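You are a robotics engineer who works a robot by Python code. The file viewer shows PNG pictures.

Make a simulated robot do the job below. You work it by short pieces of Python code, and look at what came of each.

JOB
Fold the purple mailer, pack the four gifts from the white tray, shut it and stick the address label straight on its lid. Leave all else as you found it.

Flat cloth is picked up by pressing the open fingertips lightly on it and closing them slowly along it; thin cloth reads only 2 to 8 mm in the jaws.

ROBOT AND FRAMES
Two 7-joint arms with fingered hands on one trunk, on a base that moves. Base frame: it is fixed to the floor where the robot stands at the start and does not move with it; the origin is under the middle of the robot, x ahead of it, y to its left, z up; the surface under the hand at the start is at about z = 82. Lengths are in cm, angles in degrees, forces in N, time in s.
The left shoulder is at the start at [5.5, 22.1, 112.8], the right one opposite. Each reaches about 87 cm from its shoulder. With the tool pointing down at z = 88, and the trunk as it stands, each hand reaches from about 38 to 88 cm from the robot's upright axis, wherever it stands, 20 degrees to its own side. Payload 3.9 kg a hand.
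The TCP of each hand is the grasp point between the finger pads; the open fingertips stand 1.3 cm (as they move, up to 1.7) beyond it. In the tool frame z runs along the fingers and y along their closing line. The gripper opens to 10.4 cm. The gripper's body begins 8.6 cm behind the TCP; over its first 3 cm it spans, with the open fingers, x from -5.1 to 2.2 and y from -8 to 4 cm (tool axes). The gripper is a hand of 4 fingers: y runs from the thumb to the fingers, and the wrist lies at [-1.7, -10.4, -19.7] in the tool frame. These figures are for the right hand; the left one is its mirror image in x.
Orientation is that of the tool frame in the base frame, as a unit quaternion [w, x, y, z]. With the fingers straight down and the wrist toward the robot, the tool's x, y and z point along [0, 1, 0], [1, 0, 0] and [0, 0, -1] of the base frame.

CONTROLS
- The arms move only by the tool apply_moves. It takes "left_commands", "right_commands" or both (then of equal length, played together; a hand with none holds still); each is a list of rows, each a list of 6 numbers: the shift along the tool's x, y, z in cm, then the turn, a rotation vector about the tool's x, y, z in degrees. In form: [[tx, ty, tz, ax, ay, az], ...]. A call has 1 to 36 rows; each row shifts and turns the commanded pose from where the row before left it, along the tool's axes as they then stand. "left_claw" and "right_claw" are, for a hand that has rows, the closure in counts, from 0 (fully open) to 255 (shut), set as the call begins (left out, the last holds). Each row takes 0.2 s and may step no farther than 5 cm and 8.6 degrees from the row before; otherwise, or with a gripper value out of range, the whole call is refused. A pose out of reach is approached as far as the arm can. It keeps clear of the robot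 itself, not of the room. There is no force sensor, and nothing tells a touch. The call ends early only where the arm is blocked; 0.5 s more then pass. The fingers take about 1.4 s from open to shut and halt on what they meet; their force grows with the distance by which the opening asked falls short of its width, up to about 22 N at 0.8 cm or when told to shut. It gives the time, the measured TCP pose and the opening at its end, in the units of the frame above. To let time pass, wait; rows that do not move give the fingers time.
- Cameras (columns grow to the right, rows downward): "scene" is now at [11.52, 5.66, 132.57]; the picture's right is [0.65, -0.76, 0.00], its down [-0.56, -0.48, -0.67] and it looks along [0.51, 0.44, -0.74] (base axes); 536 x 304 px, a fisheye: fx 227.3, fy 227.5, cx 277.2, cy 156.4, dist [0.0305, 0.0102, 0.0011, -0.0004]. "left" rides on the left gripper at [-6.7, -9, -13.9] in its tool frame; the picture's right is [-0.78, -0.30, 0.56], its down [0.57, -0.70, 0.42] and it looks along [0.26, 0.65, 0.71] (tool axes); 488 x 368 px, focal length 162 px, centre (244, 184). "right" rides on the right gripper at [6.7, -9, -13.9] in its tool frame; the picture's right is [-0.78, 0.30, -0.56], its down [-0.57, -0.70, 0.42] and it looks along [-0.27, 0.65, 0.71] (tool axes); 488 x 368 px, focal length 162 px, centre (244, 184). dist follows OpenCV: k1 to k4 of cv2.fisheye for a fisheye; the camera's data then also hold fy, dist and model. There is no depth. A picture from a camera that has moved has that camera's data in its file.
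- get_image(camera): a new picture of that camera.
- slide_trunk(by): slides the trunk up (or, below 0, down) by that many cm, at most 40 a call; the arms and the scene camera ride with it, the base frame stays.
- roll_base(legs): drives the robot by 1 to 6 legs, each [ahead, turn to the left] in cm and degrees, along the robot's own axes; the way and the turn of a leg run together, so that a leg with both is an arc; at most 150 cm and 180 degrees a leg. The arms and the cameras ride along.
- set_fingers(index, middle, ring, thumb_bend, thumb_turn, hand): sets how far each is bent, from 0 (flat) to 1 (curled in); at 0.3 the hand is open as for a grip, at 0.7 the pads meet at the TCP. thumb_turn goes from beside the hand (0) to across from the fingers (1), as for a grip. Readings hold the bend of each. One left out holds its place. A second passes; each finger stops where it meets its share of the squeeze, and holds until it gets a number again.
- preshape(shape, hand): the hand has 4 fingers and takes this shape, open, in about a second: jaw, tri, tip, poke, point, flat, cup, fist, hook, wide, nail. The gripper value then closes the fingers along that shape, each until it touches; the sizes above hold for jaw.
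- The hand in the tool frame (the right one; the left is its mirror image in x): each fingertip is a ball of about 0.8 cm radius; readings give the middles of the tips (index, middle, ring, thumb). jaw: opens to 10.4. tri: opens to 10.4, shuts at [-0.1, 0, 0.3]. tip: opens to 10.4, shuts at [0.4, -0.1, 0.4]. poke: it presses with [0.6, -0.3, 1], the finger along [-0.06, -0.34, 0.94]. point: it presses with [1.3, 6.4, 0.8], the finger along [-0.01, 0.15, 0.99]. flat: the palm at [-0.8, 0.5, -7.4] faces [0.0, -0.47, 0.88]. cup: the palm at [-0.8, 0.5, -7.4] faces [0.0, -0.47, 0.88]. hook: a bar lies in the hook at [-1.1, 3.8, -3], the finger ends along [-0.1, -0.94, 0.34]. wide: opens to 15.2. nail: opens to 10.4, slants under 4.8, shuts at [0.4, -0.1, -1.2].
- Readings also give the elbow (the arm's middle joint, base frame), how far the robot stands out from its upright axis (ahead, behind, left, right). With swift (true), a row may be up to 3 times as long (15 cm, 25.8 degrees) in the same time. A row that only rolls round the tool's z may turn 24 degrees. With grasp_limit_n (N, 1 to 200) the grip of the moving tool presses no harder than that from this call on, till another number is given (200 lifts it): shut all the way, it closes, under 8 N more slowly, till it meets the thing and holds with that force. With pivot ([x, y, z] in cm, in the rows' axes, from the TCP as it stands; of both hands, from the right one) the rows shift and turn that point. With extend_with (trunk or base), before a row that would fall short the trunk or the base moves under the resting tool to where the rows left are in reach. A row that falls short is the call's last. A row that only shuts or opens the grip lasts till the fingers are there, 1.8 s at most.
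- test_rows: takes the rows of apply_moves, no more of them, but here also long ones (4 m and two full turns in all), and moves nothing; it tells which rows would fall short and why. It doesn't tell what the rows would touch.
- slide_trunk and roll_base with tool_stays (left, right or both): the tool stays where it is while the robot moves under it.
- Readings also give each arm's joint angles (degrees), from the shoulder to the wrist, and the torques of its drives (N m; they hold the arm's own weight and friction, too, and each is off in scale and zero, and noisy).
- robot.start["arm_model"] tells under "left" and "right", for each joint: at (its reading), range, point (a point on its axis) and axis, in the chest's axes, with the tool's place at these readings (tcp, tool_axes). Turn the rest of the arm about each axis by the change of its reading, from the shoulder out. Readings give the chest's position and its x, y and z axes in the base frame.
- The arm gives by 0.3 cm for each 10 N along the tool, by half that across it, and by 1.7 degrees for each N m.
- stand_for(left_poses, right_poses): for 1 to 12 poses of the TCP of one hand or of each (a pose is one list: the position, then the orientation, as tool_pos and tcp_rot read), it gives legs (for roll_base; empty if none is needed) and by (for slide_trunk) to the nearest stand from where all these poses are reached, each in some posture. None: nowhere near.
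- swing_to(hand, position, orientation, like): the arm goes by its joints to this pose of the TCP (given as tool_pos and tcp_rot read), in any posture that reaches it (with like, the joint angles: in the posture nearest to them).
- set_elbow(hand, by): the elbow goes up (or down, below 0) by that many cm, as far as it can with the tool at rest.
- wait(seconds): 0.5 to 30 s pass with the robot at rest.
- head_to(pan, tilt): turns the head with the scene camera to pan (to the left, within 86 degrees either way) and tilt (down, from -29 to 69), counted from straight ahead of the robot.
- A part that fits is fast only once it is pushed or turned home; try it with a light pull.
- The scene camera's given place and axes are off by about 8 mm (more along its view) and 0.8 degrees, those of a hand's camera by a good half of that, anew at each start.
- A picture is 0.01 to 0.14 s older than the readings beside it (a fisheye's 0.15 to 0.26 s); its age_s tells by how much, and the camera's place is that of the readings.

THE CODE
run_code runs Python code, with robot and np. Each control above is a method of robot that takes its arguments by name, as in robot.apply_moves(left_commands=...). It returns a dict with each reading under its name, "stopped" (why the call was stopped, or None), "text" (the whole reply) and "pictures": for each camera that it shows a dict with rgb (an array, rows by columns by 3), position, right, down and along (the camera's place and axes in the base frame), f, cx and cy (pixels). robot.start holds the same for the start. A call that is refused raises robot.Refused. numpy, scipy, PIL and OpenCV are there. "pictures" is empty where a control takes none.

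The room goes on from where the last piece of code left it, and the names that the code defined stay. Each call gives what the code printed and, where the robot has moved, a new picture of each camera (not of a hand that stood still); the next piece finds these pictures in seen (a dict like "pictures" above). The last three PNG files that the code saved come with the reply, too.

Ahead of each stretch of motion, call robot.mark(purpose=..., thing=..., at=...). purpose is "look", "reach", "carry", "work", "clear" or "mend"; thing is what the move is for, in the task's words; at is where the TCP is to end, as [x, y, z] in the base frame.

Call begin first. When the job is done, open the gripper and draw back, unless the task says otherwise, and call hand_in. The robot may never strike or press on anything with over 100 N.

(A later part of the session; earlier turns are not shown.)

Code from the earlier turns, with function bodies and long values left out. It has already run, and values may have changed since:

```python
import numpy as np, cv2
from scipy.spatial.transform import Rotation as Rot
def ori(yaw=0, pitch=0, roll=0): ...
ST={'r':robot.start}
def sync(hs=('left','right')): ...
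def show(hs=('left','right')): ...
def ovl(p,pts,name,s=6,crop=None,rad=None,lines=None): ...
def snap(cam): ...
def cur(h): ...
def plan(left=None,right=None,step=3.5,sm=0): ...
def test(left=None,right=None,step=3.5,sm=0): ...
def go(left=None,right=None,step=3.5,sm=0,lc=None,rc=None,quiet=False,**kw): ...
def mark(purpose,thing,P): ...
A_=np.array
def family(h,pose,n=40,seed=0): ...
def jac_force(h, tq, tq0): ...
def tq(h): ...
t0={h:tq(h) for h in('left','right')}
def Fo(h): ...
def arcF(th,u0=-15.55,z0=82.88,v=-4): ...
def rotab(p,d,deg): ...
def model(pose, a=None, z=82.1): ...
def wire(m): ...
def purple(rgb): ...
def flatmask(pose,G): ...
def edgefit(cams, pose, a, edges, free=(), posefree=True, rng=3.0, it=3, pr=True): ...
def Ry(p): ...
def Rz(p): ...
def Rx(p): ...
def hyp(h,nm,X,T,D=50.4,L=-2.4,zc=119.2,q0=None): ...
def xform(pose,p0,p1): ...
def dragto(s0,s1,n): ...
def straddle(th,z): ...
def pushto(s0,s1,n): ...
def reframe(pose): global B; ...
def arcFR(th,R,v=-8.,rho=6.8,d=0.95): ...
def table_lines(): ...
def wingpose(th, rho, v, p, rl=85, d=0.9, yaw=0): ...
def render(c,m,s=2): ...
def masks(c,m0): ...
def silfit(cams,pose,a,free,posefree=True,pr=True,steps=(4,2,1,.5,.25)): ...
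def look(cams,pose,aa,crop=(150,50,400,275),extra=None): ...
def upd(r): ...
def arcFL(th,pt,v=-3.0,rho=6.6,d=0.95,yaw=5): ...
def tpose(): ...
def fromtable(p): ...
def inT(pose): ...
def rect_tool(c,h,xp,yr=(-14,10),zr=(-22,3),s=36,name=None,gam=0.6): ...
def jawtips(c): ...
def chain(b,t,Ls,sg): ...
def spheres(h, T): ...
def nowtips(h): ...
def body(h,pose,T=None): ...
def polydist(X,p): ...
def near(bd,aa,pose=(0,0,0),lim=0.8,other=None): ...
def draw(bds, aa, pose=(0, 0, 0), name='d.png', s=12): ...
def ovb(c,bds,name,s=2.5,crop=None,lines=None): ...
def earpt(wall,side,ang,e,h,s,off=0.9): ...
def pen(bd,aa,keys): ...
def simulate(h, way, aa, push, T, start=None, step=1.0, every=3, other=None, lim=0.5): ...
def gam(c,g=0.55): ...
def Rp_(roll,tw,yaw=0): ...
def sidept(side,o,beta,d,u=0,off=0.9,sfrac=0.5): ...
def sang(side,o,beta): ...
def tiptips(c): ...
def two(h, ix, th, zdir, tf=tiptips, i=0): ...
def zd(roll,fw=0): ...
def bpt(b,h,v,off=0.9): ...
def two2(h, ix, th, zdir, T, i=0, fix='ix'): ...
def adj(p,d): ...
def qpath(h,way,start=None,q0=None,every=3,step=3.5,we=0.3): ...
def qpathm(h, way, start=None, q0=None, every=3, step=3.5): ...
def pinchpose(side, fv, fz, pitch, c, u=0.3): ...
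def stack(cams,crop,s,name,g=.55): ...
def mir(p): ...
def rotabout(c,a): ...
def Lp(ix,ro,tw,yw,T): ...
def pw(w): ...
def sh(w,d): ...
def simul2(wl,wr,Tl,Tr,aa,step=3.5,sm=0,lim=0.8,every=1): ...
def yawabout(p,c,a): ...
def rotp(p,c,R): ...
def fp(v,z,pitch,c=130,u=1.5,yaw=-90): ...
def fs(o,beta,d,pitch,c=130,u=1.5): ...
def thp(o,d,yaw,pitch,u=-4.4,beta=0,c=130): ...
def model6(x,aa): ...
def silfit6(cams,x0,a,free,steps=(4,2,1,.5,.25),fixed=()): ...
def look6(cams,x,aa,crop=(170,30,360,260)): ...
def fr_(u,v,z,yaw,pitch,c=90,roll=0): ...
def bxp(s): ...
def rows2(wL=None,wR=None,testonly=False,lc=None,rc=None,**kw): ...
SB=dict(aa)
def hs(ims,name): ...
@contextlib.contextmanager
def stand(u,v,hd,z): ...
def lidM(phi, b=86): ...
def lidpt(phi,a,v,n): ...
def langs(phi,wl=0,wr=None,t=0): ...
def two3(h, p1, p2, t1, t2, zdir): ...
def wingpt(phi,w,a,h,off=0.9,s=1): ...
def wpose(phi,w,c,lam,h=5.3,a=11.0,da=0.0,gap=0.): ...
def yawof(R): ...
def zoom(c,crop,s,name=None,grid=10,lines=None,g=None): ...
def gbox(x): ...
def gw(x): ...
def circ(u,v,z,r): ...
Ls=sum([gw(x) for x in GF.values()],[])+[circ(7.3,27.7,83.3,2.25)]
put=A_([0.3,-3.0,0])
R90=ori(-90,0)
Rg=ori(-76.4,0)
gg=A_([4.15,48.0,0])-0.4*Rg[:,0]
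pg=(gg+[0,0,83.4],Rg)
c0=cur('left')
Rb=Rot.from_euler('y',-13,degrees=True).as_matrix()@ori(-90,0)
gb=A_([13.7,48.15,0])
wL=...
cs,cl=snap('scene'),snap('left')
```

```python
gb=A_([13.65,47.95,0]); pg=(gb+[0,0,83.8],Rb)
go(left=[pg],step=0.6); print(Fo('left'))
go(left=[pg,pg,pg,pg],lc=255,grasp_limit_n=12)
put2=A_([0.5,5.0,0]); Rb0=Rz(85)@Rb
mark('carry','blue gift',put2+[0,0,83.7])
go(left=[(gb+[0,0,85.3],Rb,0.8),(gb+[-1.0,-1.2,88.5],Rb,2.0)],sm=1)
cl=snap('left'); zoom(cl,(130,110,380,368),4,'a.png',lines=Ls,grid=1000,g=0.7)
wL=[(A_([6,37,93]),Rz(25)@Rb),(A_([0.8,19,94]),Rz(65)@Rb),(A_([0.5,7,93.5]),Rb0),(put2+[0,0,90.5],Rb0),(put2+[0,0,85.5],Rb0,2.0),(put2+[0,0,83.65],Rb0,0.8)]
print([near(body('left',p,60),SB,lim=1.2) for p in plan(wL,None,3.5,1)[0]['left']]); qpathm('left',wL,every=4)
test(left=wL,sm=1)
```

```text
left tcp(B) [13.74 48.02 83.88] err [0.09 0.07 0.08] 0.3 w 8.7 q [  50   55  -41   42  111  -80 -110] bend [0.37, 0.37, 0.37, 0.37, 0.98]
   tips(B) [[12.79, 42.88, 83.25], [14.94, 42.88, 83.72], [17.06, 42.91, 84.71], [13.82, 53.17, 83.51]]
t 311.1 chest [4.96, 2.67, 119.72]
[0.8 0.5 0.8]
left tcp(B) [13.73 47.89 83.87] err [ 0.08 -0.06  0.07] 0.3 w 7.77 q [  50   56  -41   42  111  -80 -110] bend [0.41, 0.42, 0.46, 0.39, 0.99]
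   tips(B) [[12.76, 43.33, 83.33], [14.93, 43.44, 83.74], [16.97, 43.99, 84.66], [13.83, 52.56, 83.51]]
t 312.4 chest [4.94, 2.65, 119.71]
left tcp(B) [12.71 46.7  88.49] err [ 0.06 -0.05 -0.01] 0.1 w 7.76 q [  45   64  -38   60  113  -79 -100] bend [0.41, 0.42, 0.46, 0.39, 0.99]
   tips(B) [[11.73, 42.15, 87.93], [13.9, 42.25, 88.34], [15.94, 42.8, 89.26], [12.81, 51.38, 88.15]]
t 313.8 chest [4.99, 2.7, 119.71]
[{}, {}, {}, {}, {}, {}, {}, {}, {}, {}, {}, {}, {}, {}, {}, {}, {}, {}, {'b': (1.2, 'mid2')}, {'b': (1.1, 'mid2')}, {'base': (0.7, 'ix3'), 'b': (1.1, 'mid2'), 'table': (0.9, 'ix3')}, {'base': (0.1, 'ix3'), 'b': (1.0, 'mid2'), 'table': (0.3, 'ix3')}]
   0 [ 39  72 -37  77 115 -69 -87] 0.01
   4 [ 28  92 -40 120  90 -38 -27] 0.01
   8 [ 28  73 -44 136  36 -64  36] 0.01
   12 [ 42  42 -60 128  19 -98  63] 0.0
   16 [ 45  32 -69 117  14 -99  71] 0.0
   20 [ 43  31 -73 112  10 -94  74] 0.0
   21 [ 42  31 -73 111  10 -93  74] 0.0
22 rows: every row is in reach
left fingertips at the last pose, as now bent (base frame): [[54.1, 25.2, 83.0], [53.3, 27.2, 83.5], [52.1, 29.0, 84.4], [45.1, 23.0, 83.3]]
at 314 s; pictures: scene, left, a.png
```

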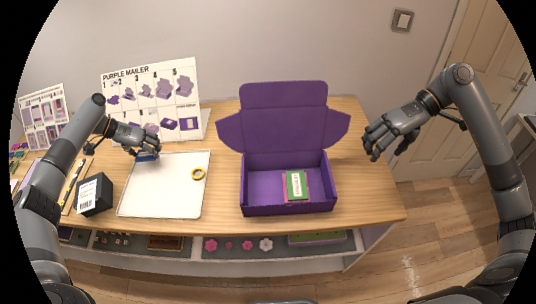

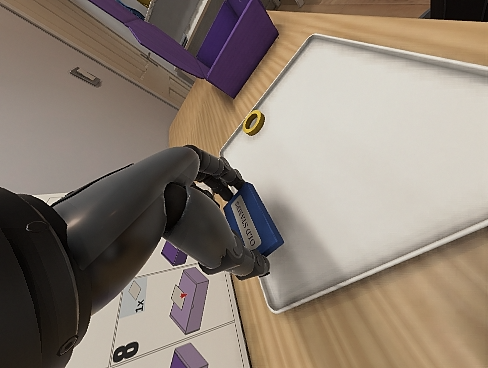

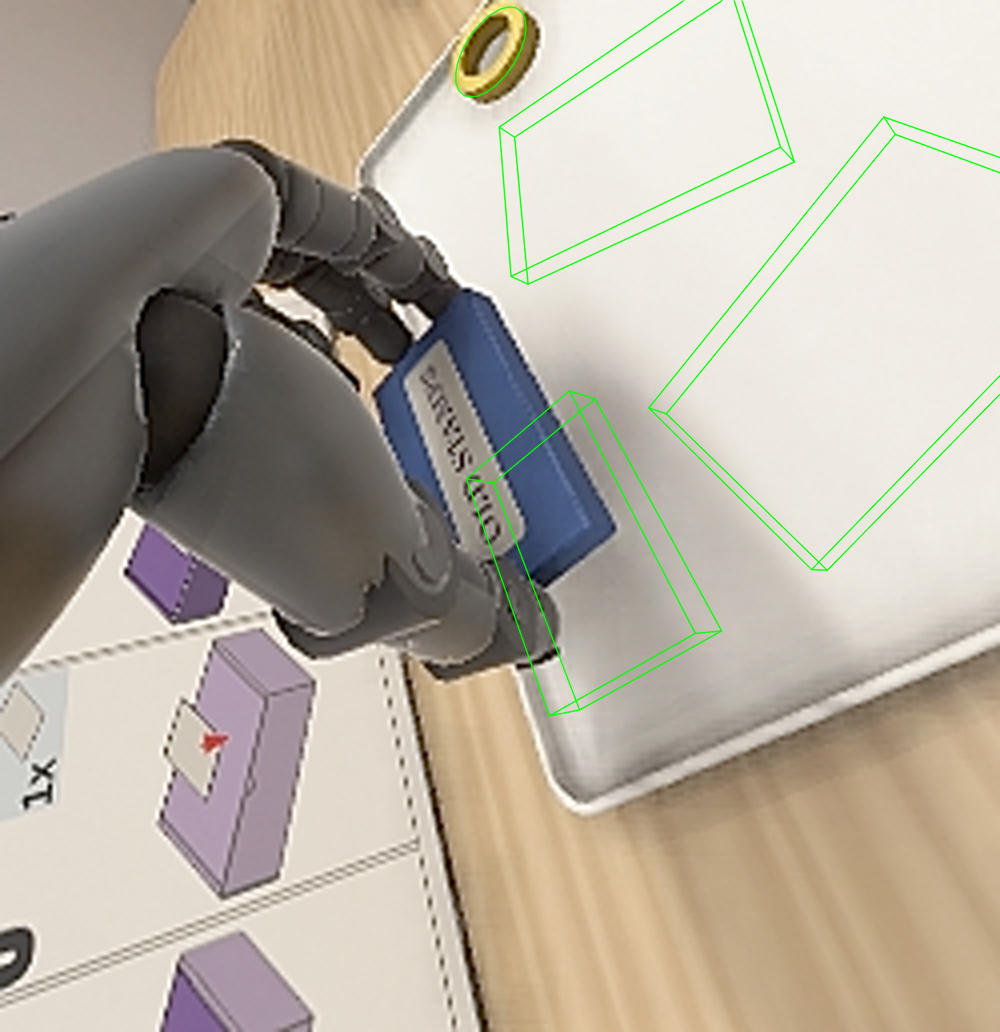

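```python
go(left=wL,sm=1)
mark('clear','blue gift',put2+[0,0,93])
c0=cur('left')
go(left=[c0,c0],lc=38)
cs,cl=snap('scene'),snap('left')
zoom(cl,(130,110,380,368),3,'a.png',grid=1000,g=0.7); zoom(cs,(160,132,350,222),6,'b.png',lines=Ls,grid=1000)
Rr=ori(0,0); gr=A_([7.25,27.7,0])
wL=[(put2+[0,0,86.5],Rb0,2.0),(put2+[0,0.3,92],Rb0),(A_([1.5,12,94]),Rot.from_euler('x',7,degrees=True).as_matrix()@ori(-3,0)),(A_([2.5,24,92.5]),Rr),(gr+[-1,0,87.5],Rr),(gr+[0,0,84.6],Rr,1.2)]
print([near(body('left',p,38),SB,lim=1.2) for p in plan(wL,None,3.5,1)[0]['left']]); qpathm('left',wL,every=4)
```

```text
left tcp(B) [ 0.54  4.81 83.83] err [ 0.04 -0.19  0.18] 0.8 w 7.4 q [ 44  32 -75 112  11 -93  76] bend [0.41, 0.44, 0.46, 0.41, 0.99]
   tips(B) [[4.98, 3.41, 83.31], [4.83, 5.5, 83.84], [4.71, 7.66, 84.65], [-4.05, 5.33, 83.55]]
t 318.6 chest [5.09, 2.56, 119.75]
left tcp(B) [ 0.49  4.85 83.69] err [-0.01 -0.15  0.04] 0.4 w 8.89 q [ 44  32 -75 112  11 -92  76] bend [0.36, 0.36, 0.36, 0.36, 0.98]
   tips(B) [[5.69, 3.32, 83.14], [5.92, 5.46, 83.56], [5.99, 7.65, 84.35], [-4.8, 5.39, 83.34]]
t 320.3 chest [5.14, 2.6, 119.74]
[{'b': (0.9, 'mid2')}, {'b': (1.0, 'mid2'), 'lid': (1.2, 'ring2')}, {}, {}, {}, {'lid': (1.0, 'mid2'), 'wL': (1.1, 'ring2')}, {'lid': (1.1, 'ix2'), 'wL': (0.7, 'mid2')}, {'wL': (0.4, 'mid2')}, {'wL': (0.5, 'ix2')}, {}, {}, {}, {}, {}, {}, {}, {}]
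   0 [ 45  33 -74 114  12 -94  75] 0.0
   4 [  46   38  -64  124   20 -100   71] 0.0
   8 [ 32  58 -49 132  26 -85  68] 0.0
   12 [ 22  67 -42 125  30 -67  62] 0.0
   16 [ 22  63 -45 116  27 -60  60] 0.0
at 320 s; pictures: scene, left, a.png, b.png
```

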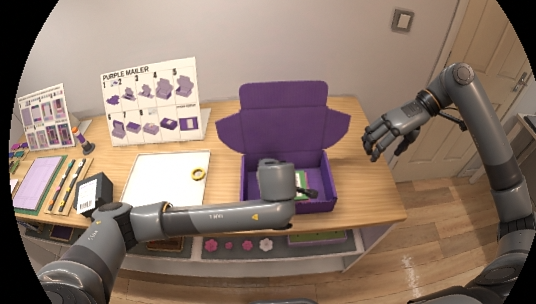

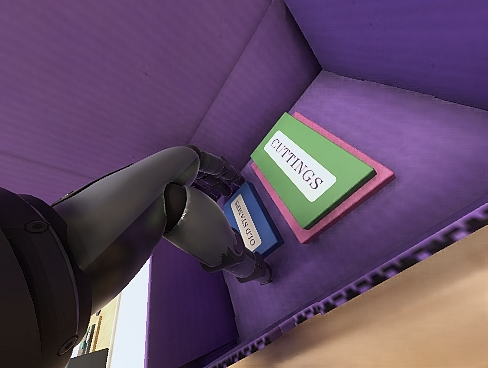

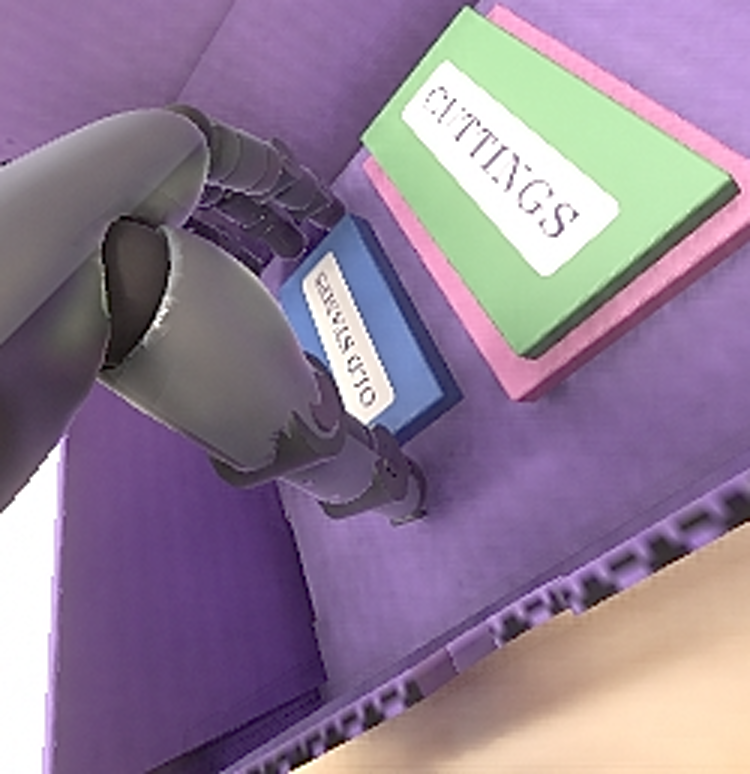

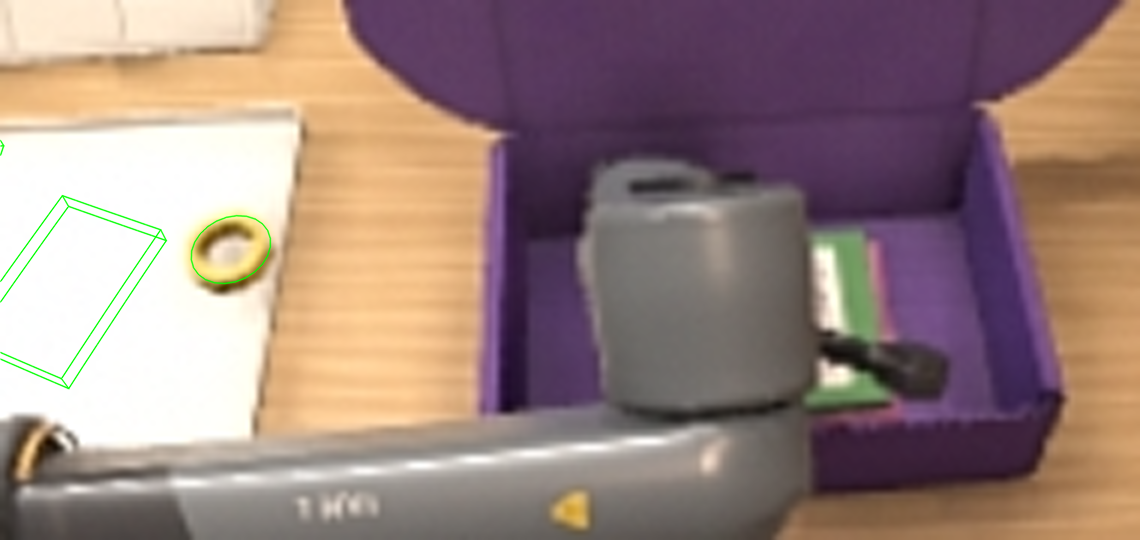

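```python
gr=A_([7.25,27.8,0])
wL=[(put2+[0,0,86.5],Rb0,2.0),(put2+[-0.4,0.3,92],Rb0),(A_([-0.8,12,94]),Rot.from_euler('x',7,degrees=True).as_matrix()@ori(-3,0)),(A_([0.3,23,92.5]),Rr),(gr+[-1,0,87.5],Rr),(gr+[0,0,84.6],Rr,1.2)]
print([near(body('left',p,38),SB,lim=1.2) for p in plan(wL,None,3.5,1)[0]['left']]); test(left=wL,sm=1)
mark('reach','yellow ring gift',gr+[0,0,83.6])
go(left=wL,sm=1,lc=45)
cs,cl=snap('scene'),snap('left')
zoom(cl,(130,110,380,368),4,'a.png',lines=[circ(7.25,27.7,83.45,2.25)],grid=1000,g=0.7); zoom(cs,(160,132,350,222),6,'b.png',grid=1000)
```

```text
[{'b': (0.9, 'mid2')}, {'b': (1.1, 'mid2')}, {}, {}, {}, {}, {}, {}, {}, {}, {}, {}, {}, {}, {}, {}, {}]
17 rows: every row is in reach
left fingertips at the last pose, as now bent (base frame): [[51.3, 49.3, 84.2], [50.3, 51.4, 84.2], [49.2, 53.4, 84.5], [41.2, 45.9, 84.3]]
left tcp(B) [ 7.29 27.71 84.4 ] err [ 0.04 -0.09 -0.2 ] 0.4 w 8.49 q [ 22  64 -45 116  27 -60  60] bend [0.38, 0.37, 0.37, 0.37, 0.98]
   tips(B) [[12.26, 26.57, 84.03], [12.3, 28.79, 84.07], [12.36, 31.06, 84.44], [2.16, 27.76, 84.14]]
t 324.2 chest [4.96, 2.44, 119.58]
at 324 s; pictures: scene, left, a.png, b.png
```

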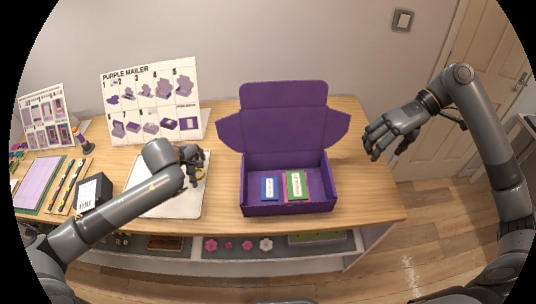

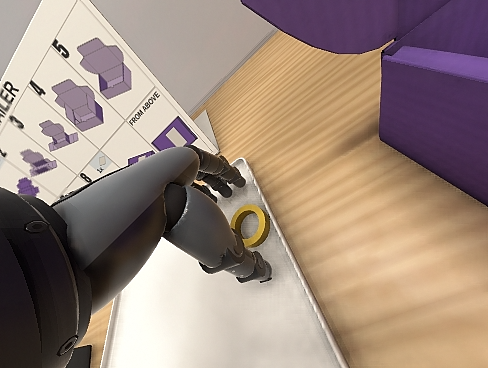

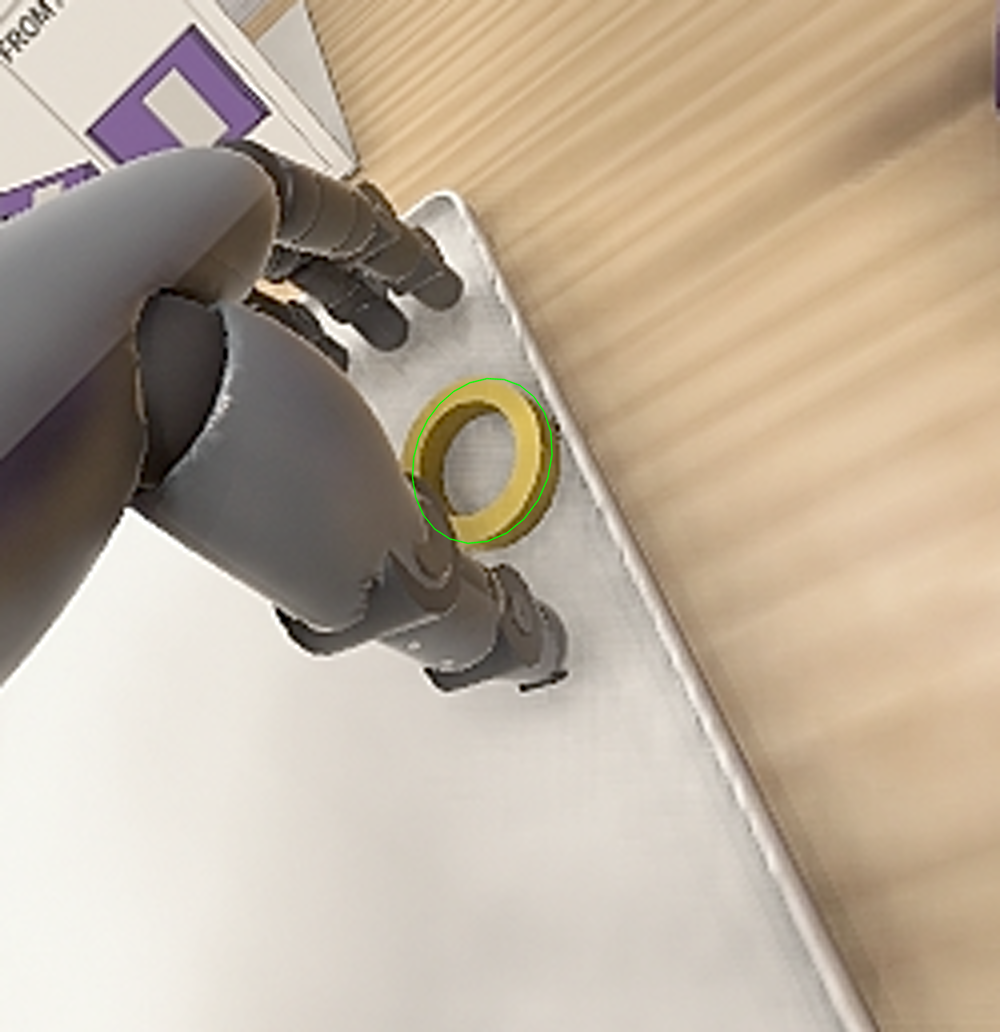

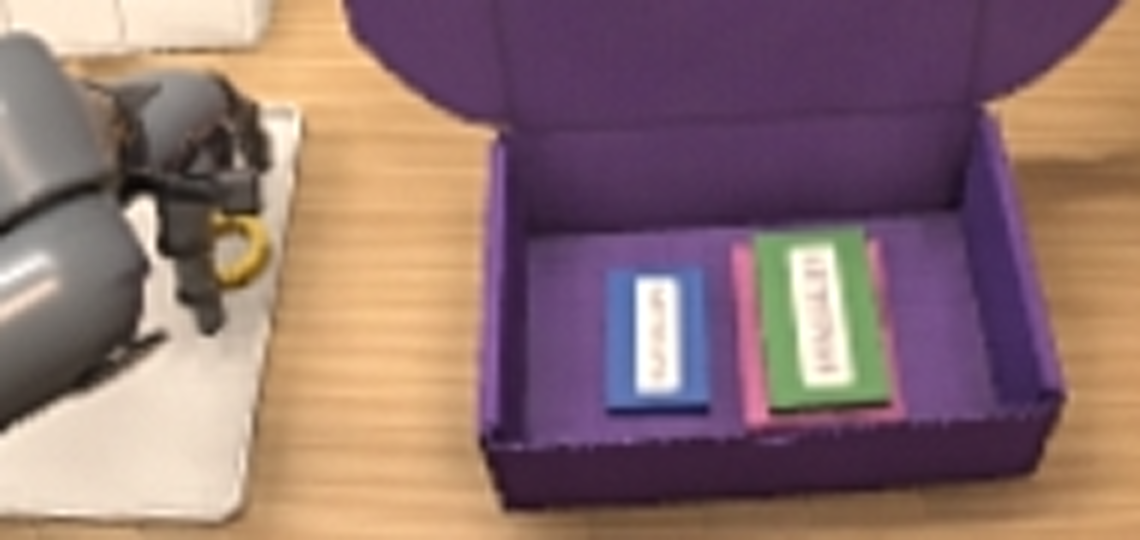

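```python
gr=A_([7.25,28.0,0]); pg=(gr+[0,0,83.8],Rr)
go(left=[pg],step=0.5)
go(left=[pg,pg,pg,pg,pg],lc=255,grasp_limit_n=10)
put3=A_([0.5,5.3,0]); Rr0=ori(-15,0)
mark('carry','yellow ring gift',put3+[0,0,84.9])
go(left=[(gr+[0,0,85.3],Rr,0.8),(gr+[-1.5,-0.7,88.5],Rr,2.0)],sm=1)
cl=snap('left'); zoom(cl,(130,110,380,368),3,'a.png',grid=1000,g=0.7)
wL=[(A_([1.5,22,92.8]),ori(-4,0)),(A_([0.3,9,93.5]),ori(-12,0)),(put3+[0,0,90.5],Rr0),(put3+[0,0,86.5],Rr0,2.0),(put3+[0,0,84.85],Rr0,0.8)]
print([near(body('left',p,140),SB,lim=1.2) for p in plan(wL,None,3.5,1)[0]['left']]); test(left=wL,sm=1)
```

```text
left tcp(B) [ 7.26 27.96 83.76] err [ 0.01 -0.04 -0.04] 0.4 w 8.49 q [ 21  63 -46 115  26 -59  60] bend [0.38, 0.37, 0.37, 0.37, 0.98]
   tips(B) [[12.23, 26.82, 83.39], [12.28, 29.04, 83.43], [12.33, 31.31, 83.8], [2.13, 28.01, 83.5]]
t 325.0 chest [4.95, 2.43, 119.58]
left tcp(B) [ 7.26 27.96 83.74] err [ 0.01 -0.04 -0.06] 0.4 w 3.28 q [ 21  63 -46 115  26 -59  60] bend [0.58, 0.58, 0.64, 0.55, 1.0]
   tips(B) [[9.54, 27.0, 83.38], [9.56, 28.97, 83.28], [8.85, 31.05, 83.7], [4.06, 28.09, 83.45]]
t 328.1 chest [4.95, 2.43, 119.58]
left tcp(B) [ 5.82 27.3  88.5 ] err [ 0.07 -0.    0.  ] 0.2 w 3.3 q [ 22  67 -42 123  31 -64  61] bend [0.58, 0.59, 0.64, 0.55, 1.0]
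   tips(B) [[8.1, 26.34, 88.13], [8.12, 28.31, 88.03], [7.42, 30.39, 88.46], [2.72, 27.31, 88.24]]
t 329.4 chest [4.96, 2.43, 119.58]
[{}, {}, {}, {}, {}, {}, {}, {}, {}, {}, {}, {}, {}, {}]
14 rows: every row is in reach
left fingertips at the last pose, as now bent (base frame): [[51.8, 24.4, 84.4], [51.5, 26.4, 84.4], [50.4, 28.2, 84.8], [46.3, 24.3, 84.5]]
at 329 s; pictures: scene, left, a.png
```

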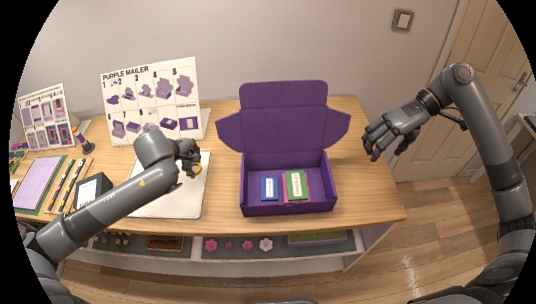

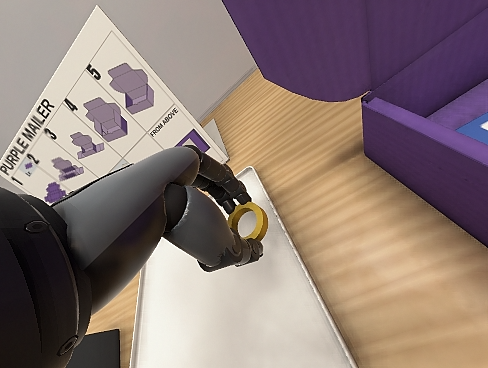

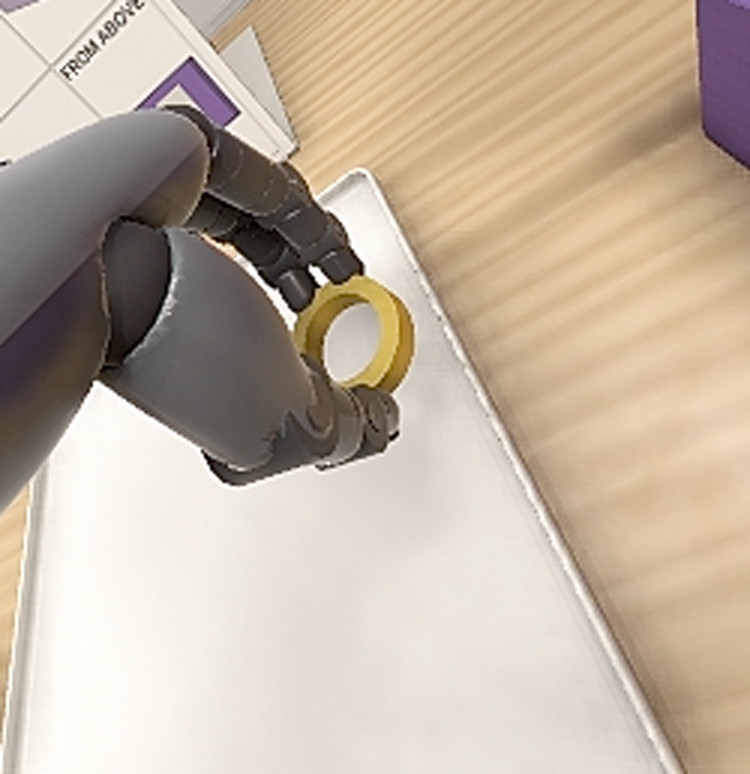

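```python
put3=A_([0.7,5.3,0])
wL=[(A_([1.5,22,92.8]),ori(-4,0)),(A_([0.3,9,93.5]),ori(-12,0)),(put3+[0,0,90.5],Rr0),(put3+[0,0,86.5],Rr0,2.0),(put3+[0,0,84.9],Rr0,0.8)]
go(left=wL,sm=1)
mark('clear','yellow ring gift',put3+[0,0,93])
c0=cur('left')
go(left=[c0,c0],lc=110)
cs,cl,cr=snap('scene'),snap('left'),snap('right')
zoom(cl,(130,110,380,368),3,'a.png',grid=1000,g=0.7)
bp,aa=silfit([cs,cr],[0,0,0],SB,['b','lid','wL','wR','t'])
ovl(cs,[],'b.png',5,(190,60,400,240),lines=wire(model(bp,aa)))
```

```text
left tcp(B) [ 0.73  5.15 84.85] err [ 0.03 -0.15 -0.05] 0.3 w 3.27 q [ 36  41 -66 119  15 -75  67] bend [0.58, 0.59, 0.64, 0.55, 1.0]
   tips(B) [[2.69, 3.65, 84.49], [3.2, 5.55, 84.39], [3.05, 7.74, 84.82], [-2.27, 5.95, 84.58]]
t 332.5 chest [4.95, 2.43, 119.6]
left tcp(B) [ 0.74  5.15 84.88] err [ 0.04 -0.15 -0.02] 0.3 w 6.0 q [ 36  41 -66 119  15 -75  67] bend [0.47, 0.47, 0.47, 0.47, 1.0]
   tips(B) [[4.06, 3.17, 84.43], [4.76, 5.24, 84.53], [5.29, 7.43, 84.85], [-3.0, 6.16, 84.58]]
t 334.1 chest [4.96, 2.43, 119.6]
pose [0.   0.06 0.15] {'b': 82.0, 'lid': 4.1, 'wL': -1.0, 'wR': 2.0, 't': -3.0} cost 6710
at 334 s; pictures: scene, left, a.png, b.png
```

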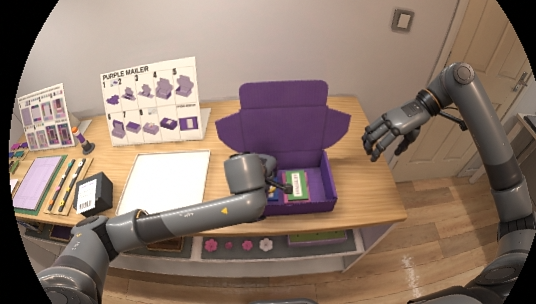

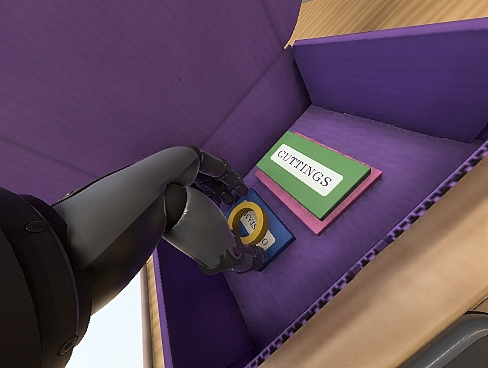

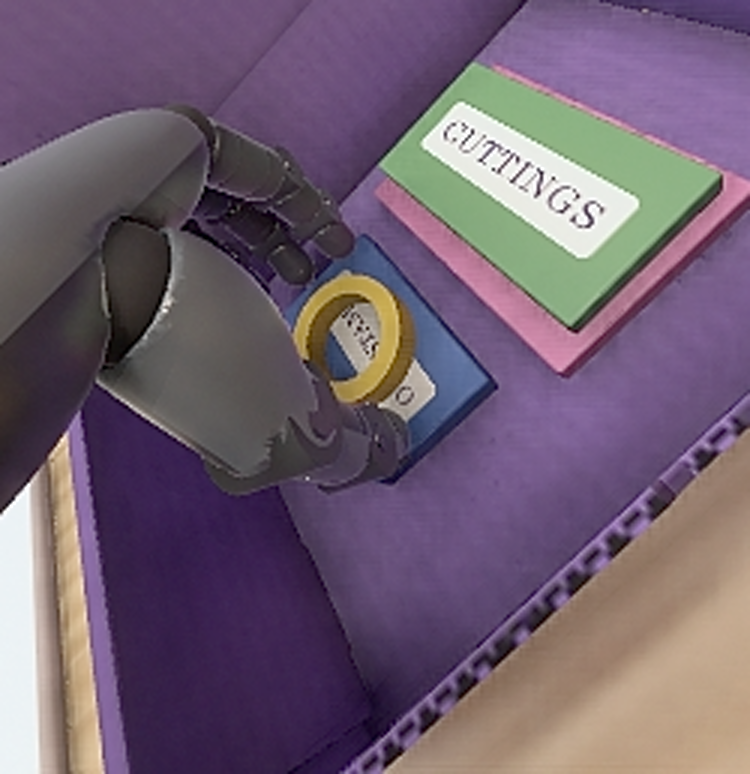

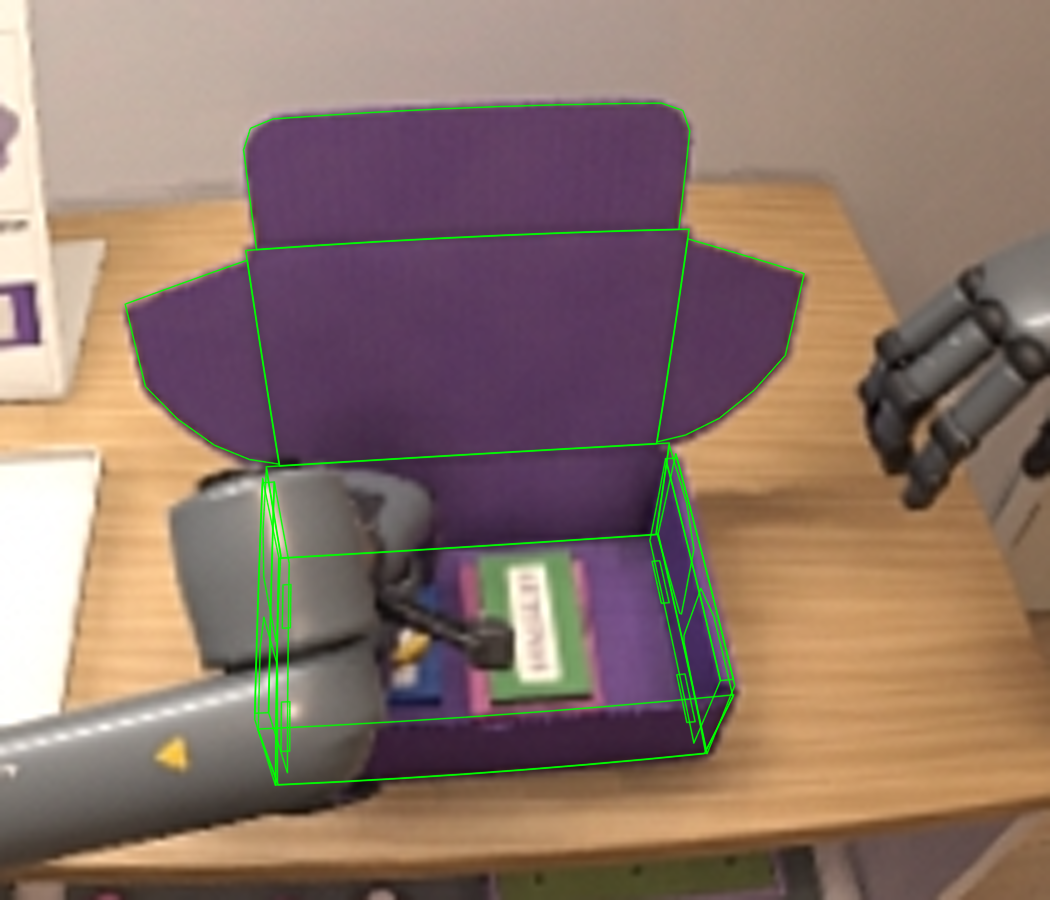

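```python
PH=95.
def wpinch(phi,w,lam,a=10.8,h=4.3):
    o,A,N=lidM(phi); wr=np.radians(w); hd=N*np.sin(wr)+A_([0,np.cos(wr),0]); nin=N*np.cos(wr)-A_([0,np.sin(wr),0]); l=np.radians(lam)
    z=-A*np.cos(l)-hd*np.sin(l); R=np.c_[np.cross(nin,z),nin,z]
    return (lidpt(phi,a,11.3,0)+h*hd-0.3*z,R)
LAM=24
pre=wpose(PH,0,105,LAM,gap=0.55)
fold=[wpose(PH,w,160,LAM,h=h) for w,h in ((10,5.3),(25,5.3),(40,5.2),(55,5.0))]
pin=wpinch(PH,97,LAM)
print('pre',pre[0].round(1),yawof(pre[1]),near(body('left',pre,105),langs(PH),lim=0.9), 'claw160',near(body('left',pre,160),langs(PH),lim=0.9))
for p,w in zip(fold,(10,25,40,55)): print(w,p[0].round(1),yawof(p[1]),near(body('left',p,160),langs(PH,w),lim=0.7))
print('pin',pin[0].round(1),yawof(pin[1]),near(body('left',pin,255),langs(PH,97),lim=0.9))
low=[wpinch(ph,97,LAM) for ph in (85,75,65,55,48,42)]
print('low',low[-1][0].round(1),near(body('left',low[-1],255),langs(42,97),lim=1.5))
o_,A0,N0=lidM(PH)
app=[adj(pre,A_([0,4.0,0])+5.0*A0+0.6*N0),adj(pre,A_([0,1.5,0])+2*A0),pre]
simulate('left',app,langs(PH),{},105,start=adj(app[0],A_([-5,0,2])),every=2,lim=0.9)
for dz in (8,14):
    r_=dict(ST['r']); r_['chest position']=list(A_(r_['chest position'])+[0,0,dz]); old=ST['r']; ST['r']=r_
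    up=lambda h:adj(cur(h),A_([0,0,dz]))
    wl=[(A_([0,12,104.]),Rz(65)@app[0][1])]+app+fold+[pin]+low; wr=[mir(p) for p in app+fold+[pin]+low]
    print('dz',dz); qpathm('left',wl,start=up('left'),every=4); print(); qpathm('right',wr,start=up('right'),every=4)
    ST['r']=old
```

```text
pre [  8.2  13.7 100.4] -132 {'lid': (0.6, 'ring3'), 'wL': (0.3, 'th3')} claw160 {'lid': (-0.1, 'ring3'), 'wL': (-0.2, 'th2')}
10 [  7.7  14.4 100.5] -126 {'lid': (0.0, 'ring3'), 'wL': (-0.1, 'th3')}
25 [  6.8  13.9 100.6] -113 {'lid': (0.0, 'ring3'), 'wL': (-0.0, 'th3')}
40 [  6.1  13.2 100.6] -102 {'lid': (0.0, 'ring3'), 'wL': (-0.0, 'th3')}
55 [  5.6  12.1 100.7] -94 {'lid': (0.0, 'ring3'), 'wL': (0.0, 'th3')}
pin [  5.1  10.8 101.2] -83 {'lid': (0.7, 'ring3'), 'wL': (-0.1, 'mid3')}
low [-2.7 10.8 94. ] {'lid': (0.7, 'ring3'), 't': (1.4, 'ring2'), 'wL': (-0.1, 'ix3')}
0 [  3.9  17.7 107.1] {} {}
2 [  5.6  17.7 106.4] {} {}
4 [  7.2  17.7 105.7] {} {}
6 [  8.2  17.1 104.7] {} {}
8 [  8.3  15.8 103.1] {} {'lid': (0.7, 'ring3'), 'wL': (0.8, 'ring3')}
10 [  8.4  14.7 101.7] {} {'lid': (0.6, 'ring3'), 'wL': (0.5, 'th3')}
12 [  8.2  13.7 100.4] {} {'lid': (0.6, 'ring3'), 'wL': (0.3, 'th3')}
dz 8
   0 [ 38  45 -65 122  19 -73  60] 0.0
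   4 [ 45  58 -62 131  38 -65  33] 0.0
   8 [ 52  69 -58 133  63 -58  -3] 0.0
   12 [ 54  68 -51 118  96 -61 -53] 0.0
   16 [ 59  58 -48  96 111 -82 -92] 0.0
   20 [ 57  55 -54 100 100 -74 -82] 0.0
   24 [ 56  58 -57 111  86 -65 -49] 0.0
   28 [ 50  60 -55 119  72 -55 -27] 0.0
   32 [ 31  63 -54 132  36 -44 -14] 0.0
   36 [  6  54 -51 131  -8 -33 -13] 0.0
   39 [-20  31 -39 119 -40  -7 -23] 0.01

   0 [  23   60   -2  108  114 -100  -65] 0.0
   4 [  40   52  -18   97  100 -102  -90] 0.0
   8 [ 42  45 -27  93  92 -96 -96] 0.0
   12 [ 34  49 -27 108  80 -86 -68] 0.0
   16 [ 29  48 -26 116  71 -80 -47] 0.0
   20 [ 11  49 -22 130  55 -64 -44] 0.0
   24 [-10  45 -24 137  30 -42 -54] 0.0
   28 [-27  37 -29 129  13  -7 -72] 0.0
dz 14
   0 [ 38  45 -66 121  19 -72  61] 0.0
   4 [ 43  57 -67 128  32 -61  34] 0.0
   8 [ 51  67 -67 129  54 -51  -1] 0.01
   12 [ 55  67 -62 116  93 -53 -55] 0.01
   16 [ 59  58 -57  94 111 -75 -97] 0.0
   20 [ 58  54 -63  97 100 -66 -86] 0.0
   24 [ 56  57 -66 108  83 -56 -51] 0.0
   28 [ 50  59 -64 116  68 -47 -27] 0.0
   32 [ 28  60 -60 126  27 -38 -13] 0.01
   36 [  1  48 -52 121 -16 -26 -13] 0.01
   39 [-24  21 -35 107 -39   3 -32] 0.01

   0 [ 23  60  -3 108 113 -99 -66] 0.0
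   4 [ 36  50 -21  95  97 -98 -94] 0.0
   8 [  38   42  -30   89   88  -92 -102] 0.0
   12 [ 30  45 -29 105  74 -82 -72] 0.0
   16 [ 24  44 -28 112  64 -76 -52] 0.0
   20 [  7  44 -24 125  50 -59 -51] 0.0
   24 [-13  40 -27 130  29 -36 -61] 0.0
   28 [-25  35 -32 119  19   0 -79] 0.0
at 334 s; pictures: none, as the robot has not moved
```

```python
mark('clear','yellow ring gift',cur('left')[0]+[0,0,10])
r=upd(robot.slide_trunk(by=10)); sync(); show()
cs,cl,cr=snap('scene'),snap('left'),snap('right')
bp,aa=silfit([cs,cr],[0,0,0],langs(95),['lid'])
ovl(cs,[],'a.png',5,(190,80,400,260),lines=wire(model(bp,aa))); ovl(gam(cr),[],'b.png',2.5,lines=wire(model(bp,aa))); ovl(gam(cl),[],'c.png',2.5,lines=wire(model(bp,aa)))
```

```text
left tcp(B) [ 0.85  5.14 94.72] err [0. 0. 0.] 0.0 w 6.02 q [ 36  41 -66 119  15 -75  67] bend [0.47, 0.47, 0.47, 0.47, 1.0]
   tips(B) [[4.18, 3.16, 94.27], [4.87, 5.23, 94.37], [5.41, 7.42, 94.69], [-2.88, 6.15, 94.42]]
right tcp(B) [ -3.97 -22.98 111.78] err [0. 0. 0.] 0.0 w 6.58 q [ 18  62   3 111 117 -98 -60] bend [0.44, 0.44, 0.44, 0.45, 0.99]
   tips(B) [[-5.74, -19.09, 112.2], [-3.57, -18.7, 112.13], [-1.35, -18.38, 112.48], [-3.29, -27.14, 110.78]]
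t 335.9 chest [5.1, 2.51, 129.64]
pose [0.06 0.06 0.  ] {'lid': -1.0} cost 6371
at 336 s; pictures: scene, right, left, a.png, b.png, c.png
```

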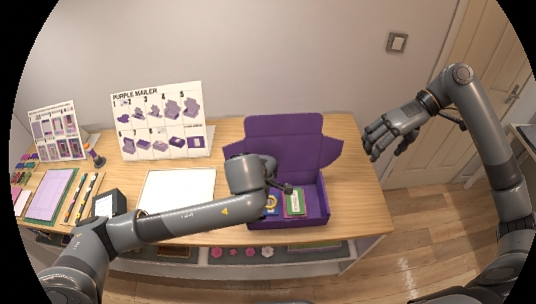

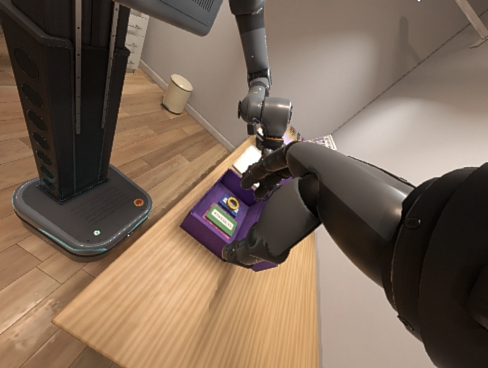

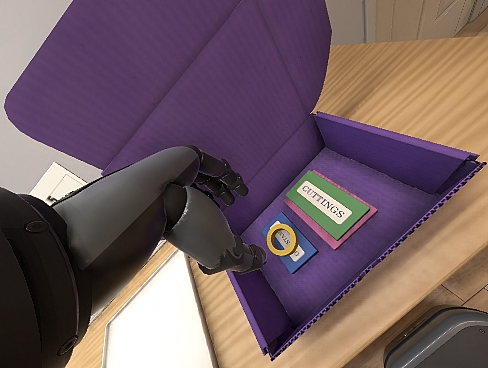

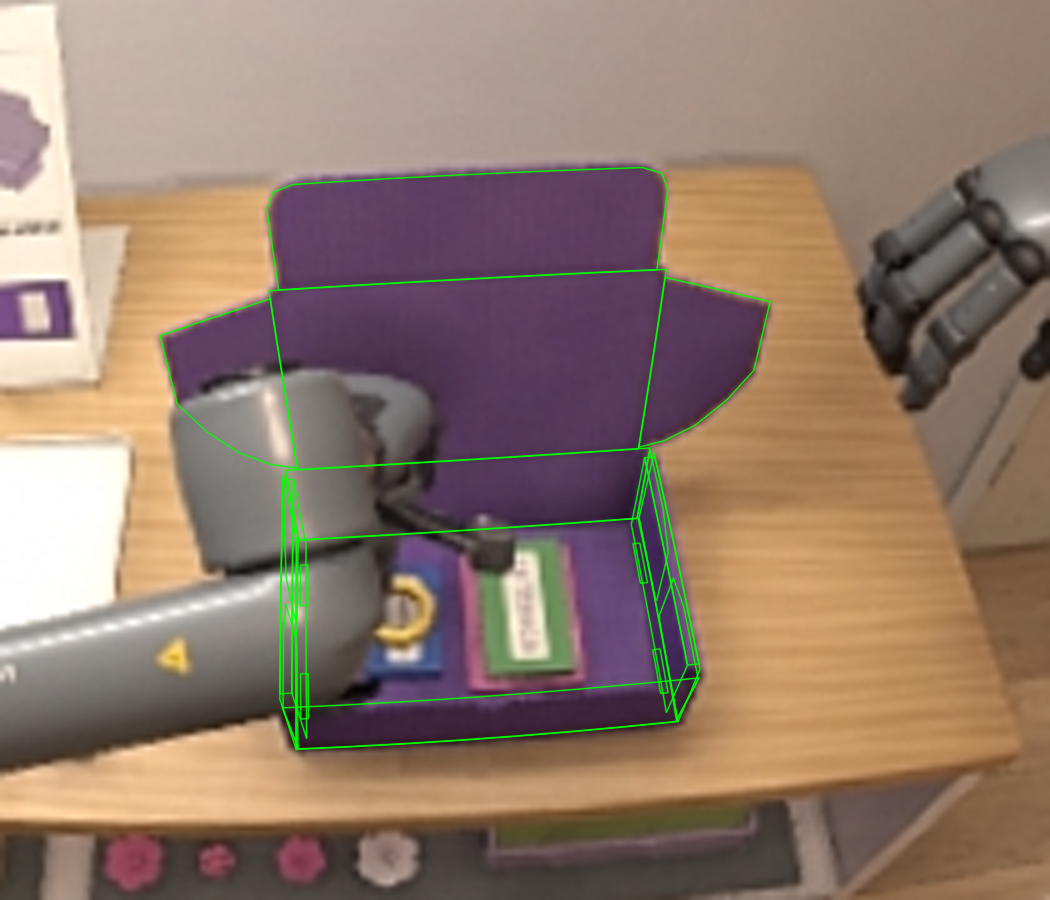

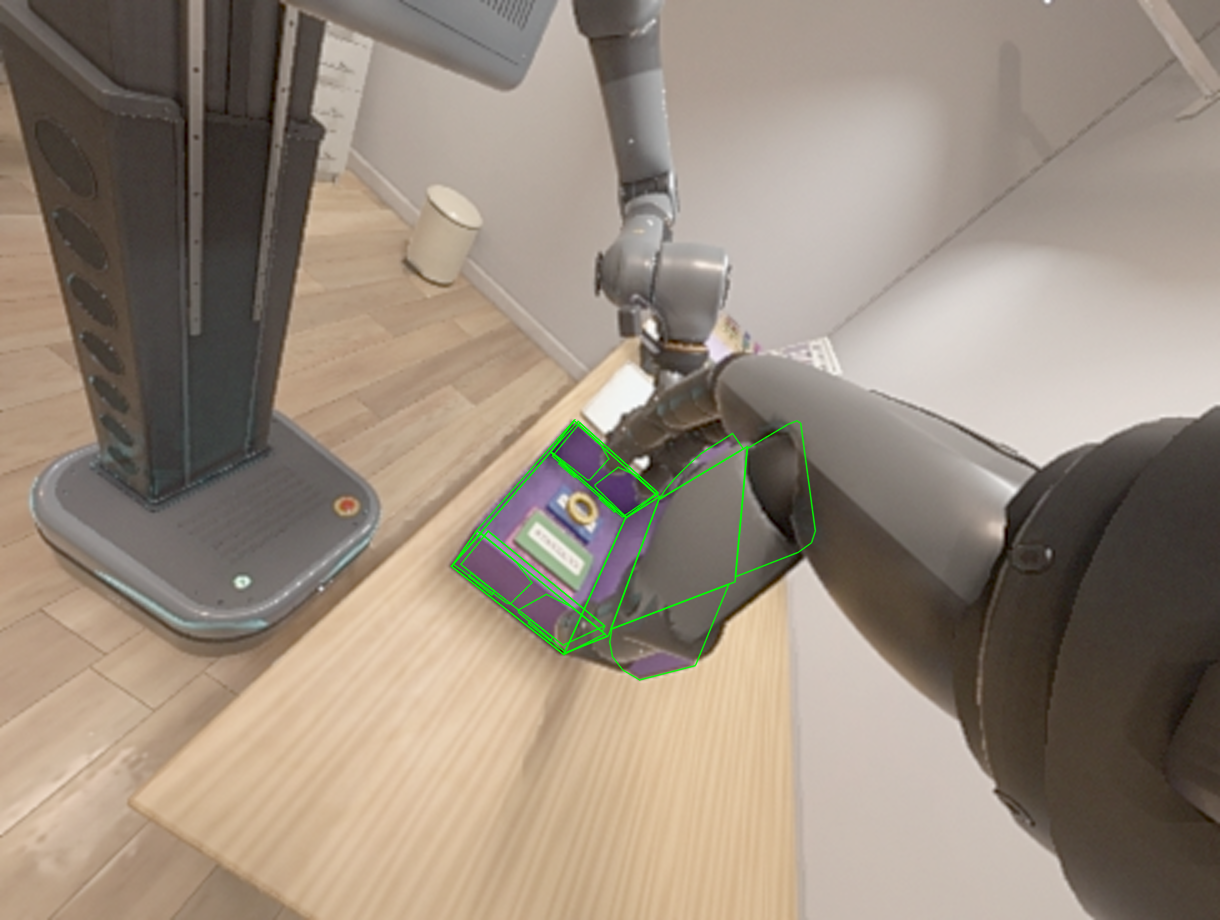

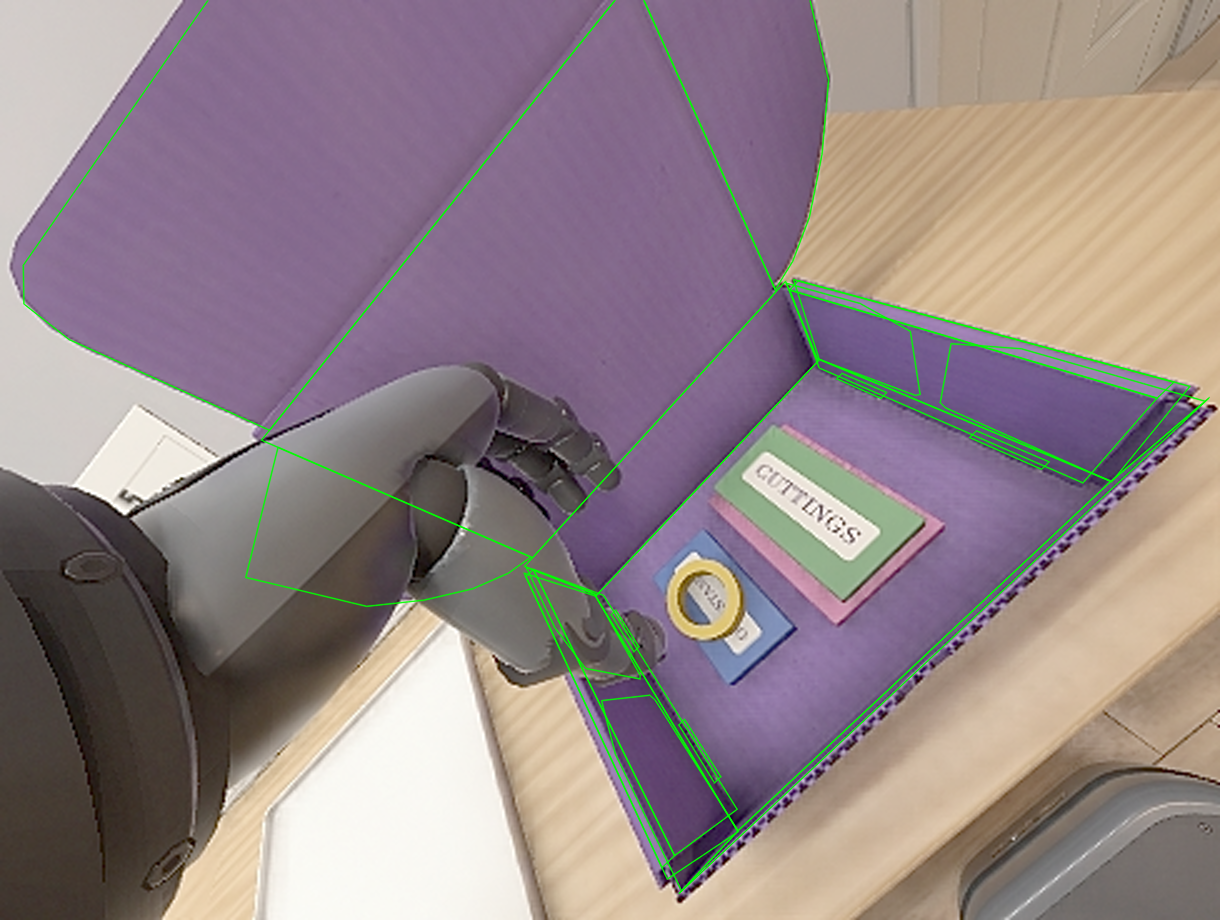

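```python
wl=[(A_([-0.5,11,101.]),Rz(75)@ori(-132,0)),adj(app[0],A_([-2.0,0,0]))]+app[:2]
wl[1]=(wl[1][0],Rz(8)@wl[1][1])
wr=[mir(p) for p in app[:2]]
simul2(wl,wr,105,105,langs(PH),sm=1,lim=1.0)
test(left=wl,right=wr,sm=1)
```

```text
0 L [ 0.6  6.1 95.8] {} | R [ -3.2 -22.6 111.4] {}
1 L [ 0.4  7.1 96.8] {} | R [ -2.4 -22.3 110.9] {}
2 L [ 0.2  8.1 97.9] {} | R [ -1.6 -21.9 110.5] {}
3 L [-0.   9.  98.9] {} | R [ -0.8 -21.6 110.1] {}
4 L [ -0.3  10.  100. ] {} | R [  0.  -21.2 109.7] {}
5 L [ -0.3  10.9 100.8] {} | R [  0.8 -20.9 109.2] {}
6 L [  0.2  11.7 101.4] {} | R [  1.6 -20.5 108.8] {}
7 L [  0.8  12.3 101.9] {} | R [  2.5 -20.2 108.4] {}
8 L [  1.5  13.  102.3] {} | R [  3.3 -19.8 108. ] {}
9 L [  2.1  13.7 102.8] {} | R [  4.1 -19.5 107.5] {}
10 L [  2.8  14.4 103.2] {} | R [  4.9 -19.1 107.1] {}
11 L [  3.4  15.  103.6] {} | R [  5.7 -18.8 106.7] {}
12 L [  4.1  15.7 104.1] {} | R [  6.4 -18.4 106.2] {}
13 L [  4.8  16.4 104.5] {} | R [  7.  -18.  105.8] {}
14 L [  5.4  17.1 105. ] {} | R [  7.6 -17.6 105.3] {}
15 L [  6.2  17.6 105.3] {} | R [  7.9 -17.2 104.7] {}
16 L [  7.1  17.7 105.4] {} | R [  8.1 -16.7 104.2] {'wR': (1.0, 'ring3')}
17 L [  7.9  17.4 105. ] {} | R [  8.3 -16.2 103.6] {'lid': (0.8, 'ring3'), 'wR': (0.8, 'ring3')}
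18 L [  8.2  16.5 103.9] {'lid': (0.9, 'ring3'), 'wL': (0.8, 'ring3')} | R [  8.3 -15.7 103. ] {'lid': (0.7, 'ring3'), 'wR': (0.8, 'ring3')}
19 L [  8.4  15.2 102.4] {'lid': (0.6, 'ring3'), 'wL': (0.6, 'th3')} | R [  8.4 -15.2 102.4] {'lid': (0.5, 'ring3'), 'wR': (0.6, 'th3')}
20 rows: every row is in reach
left fingertips at the last pose, as now bent (base frame): [[50.3, 34.1, 101.5], [52.2, 33.3, 102.1], [54.1, 32.7, 103.0], [53.4, 41.0, 102.7]]
right fingertips at the last pose, as now bent (base frame): [[61.1, 10.4, 101.4], [61.8, 12.3, 102.0], [62.5, 14.2, 103.0], [69.1, 8.1, 102.7]]
at 336 s; pictures: scene
```

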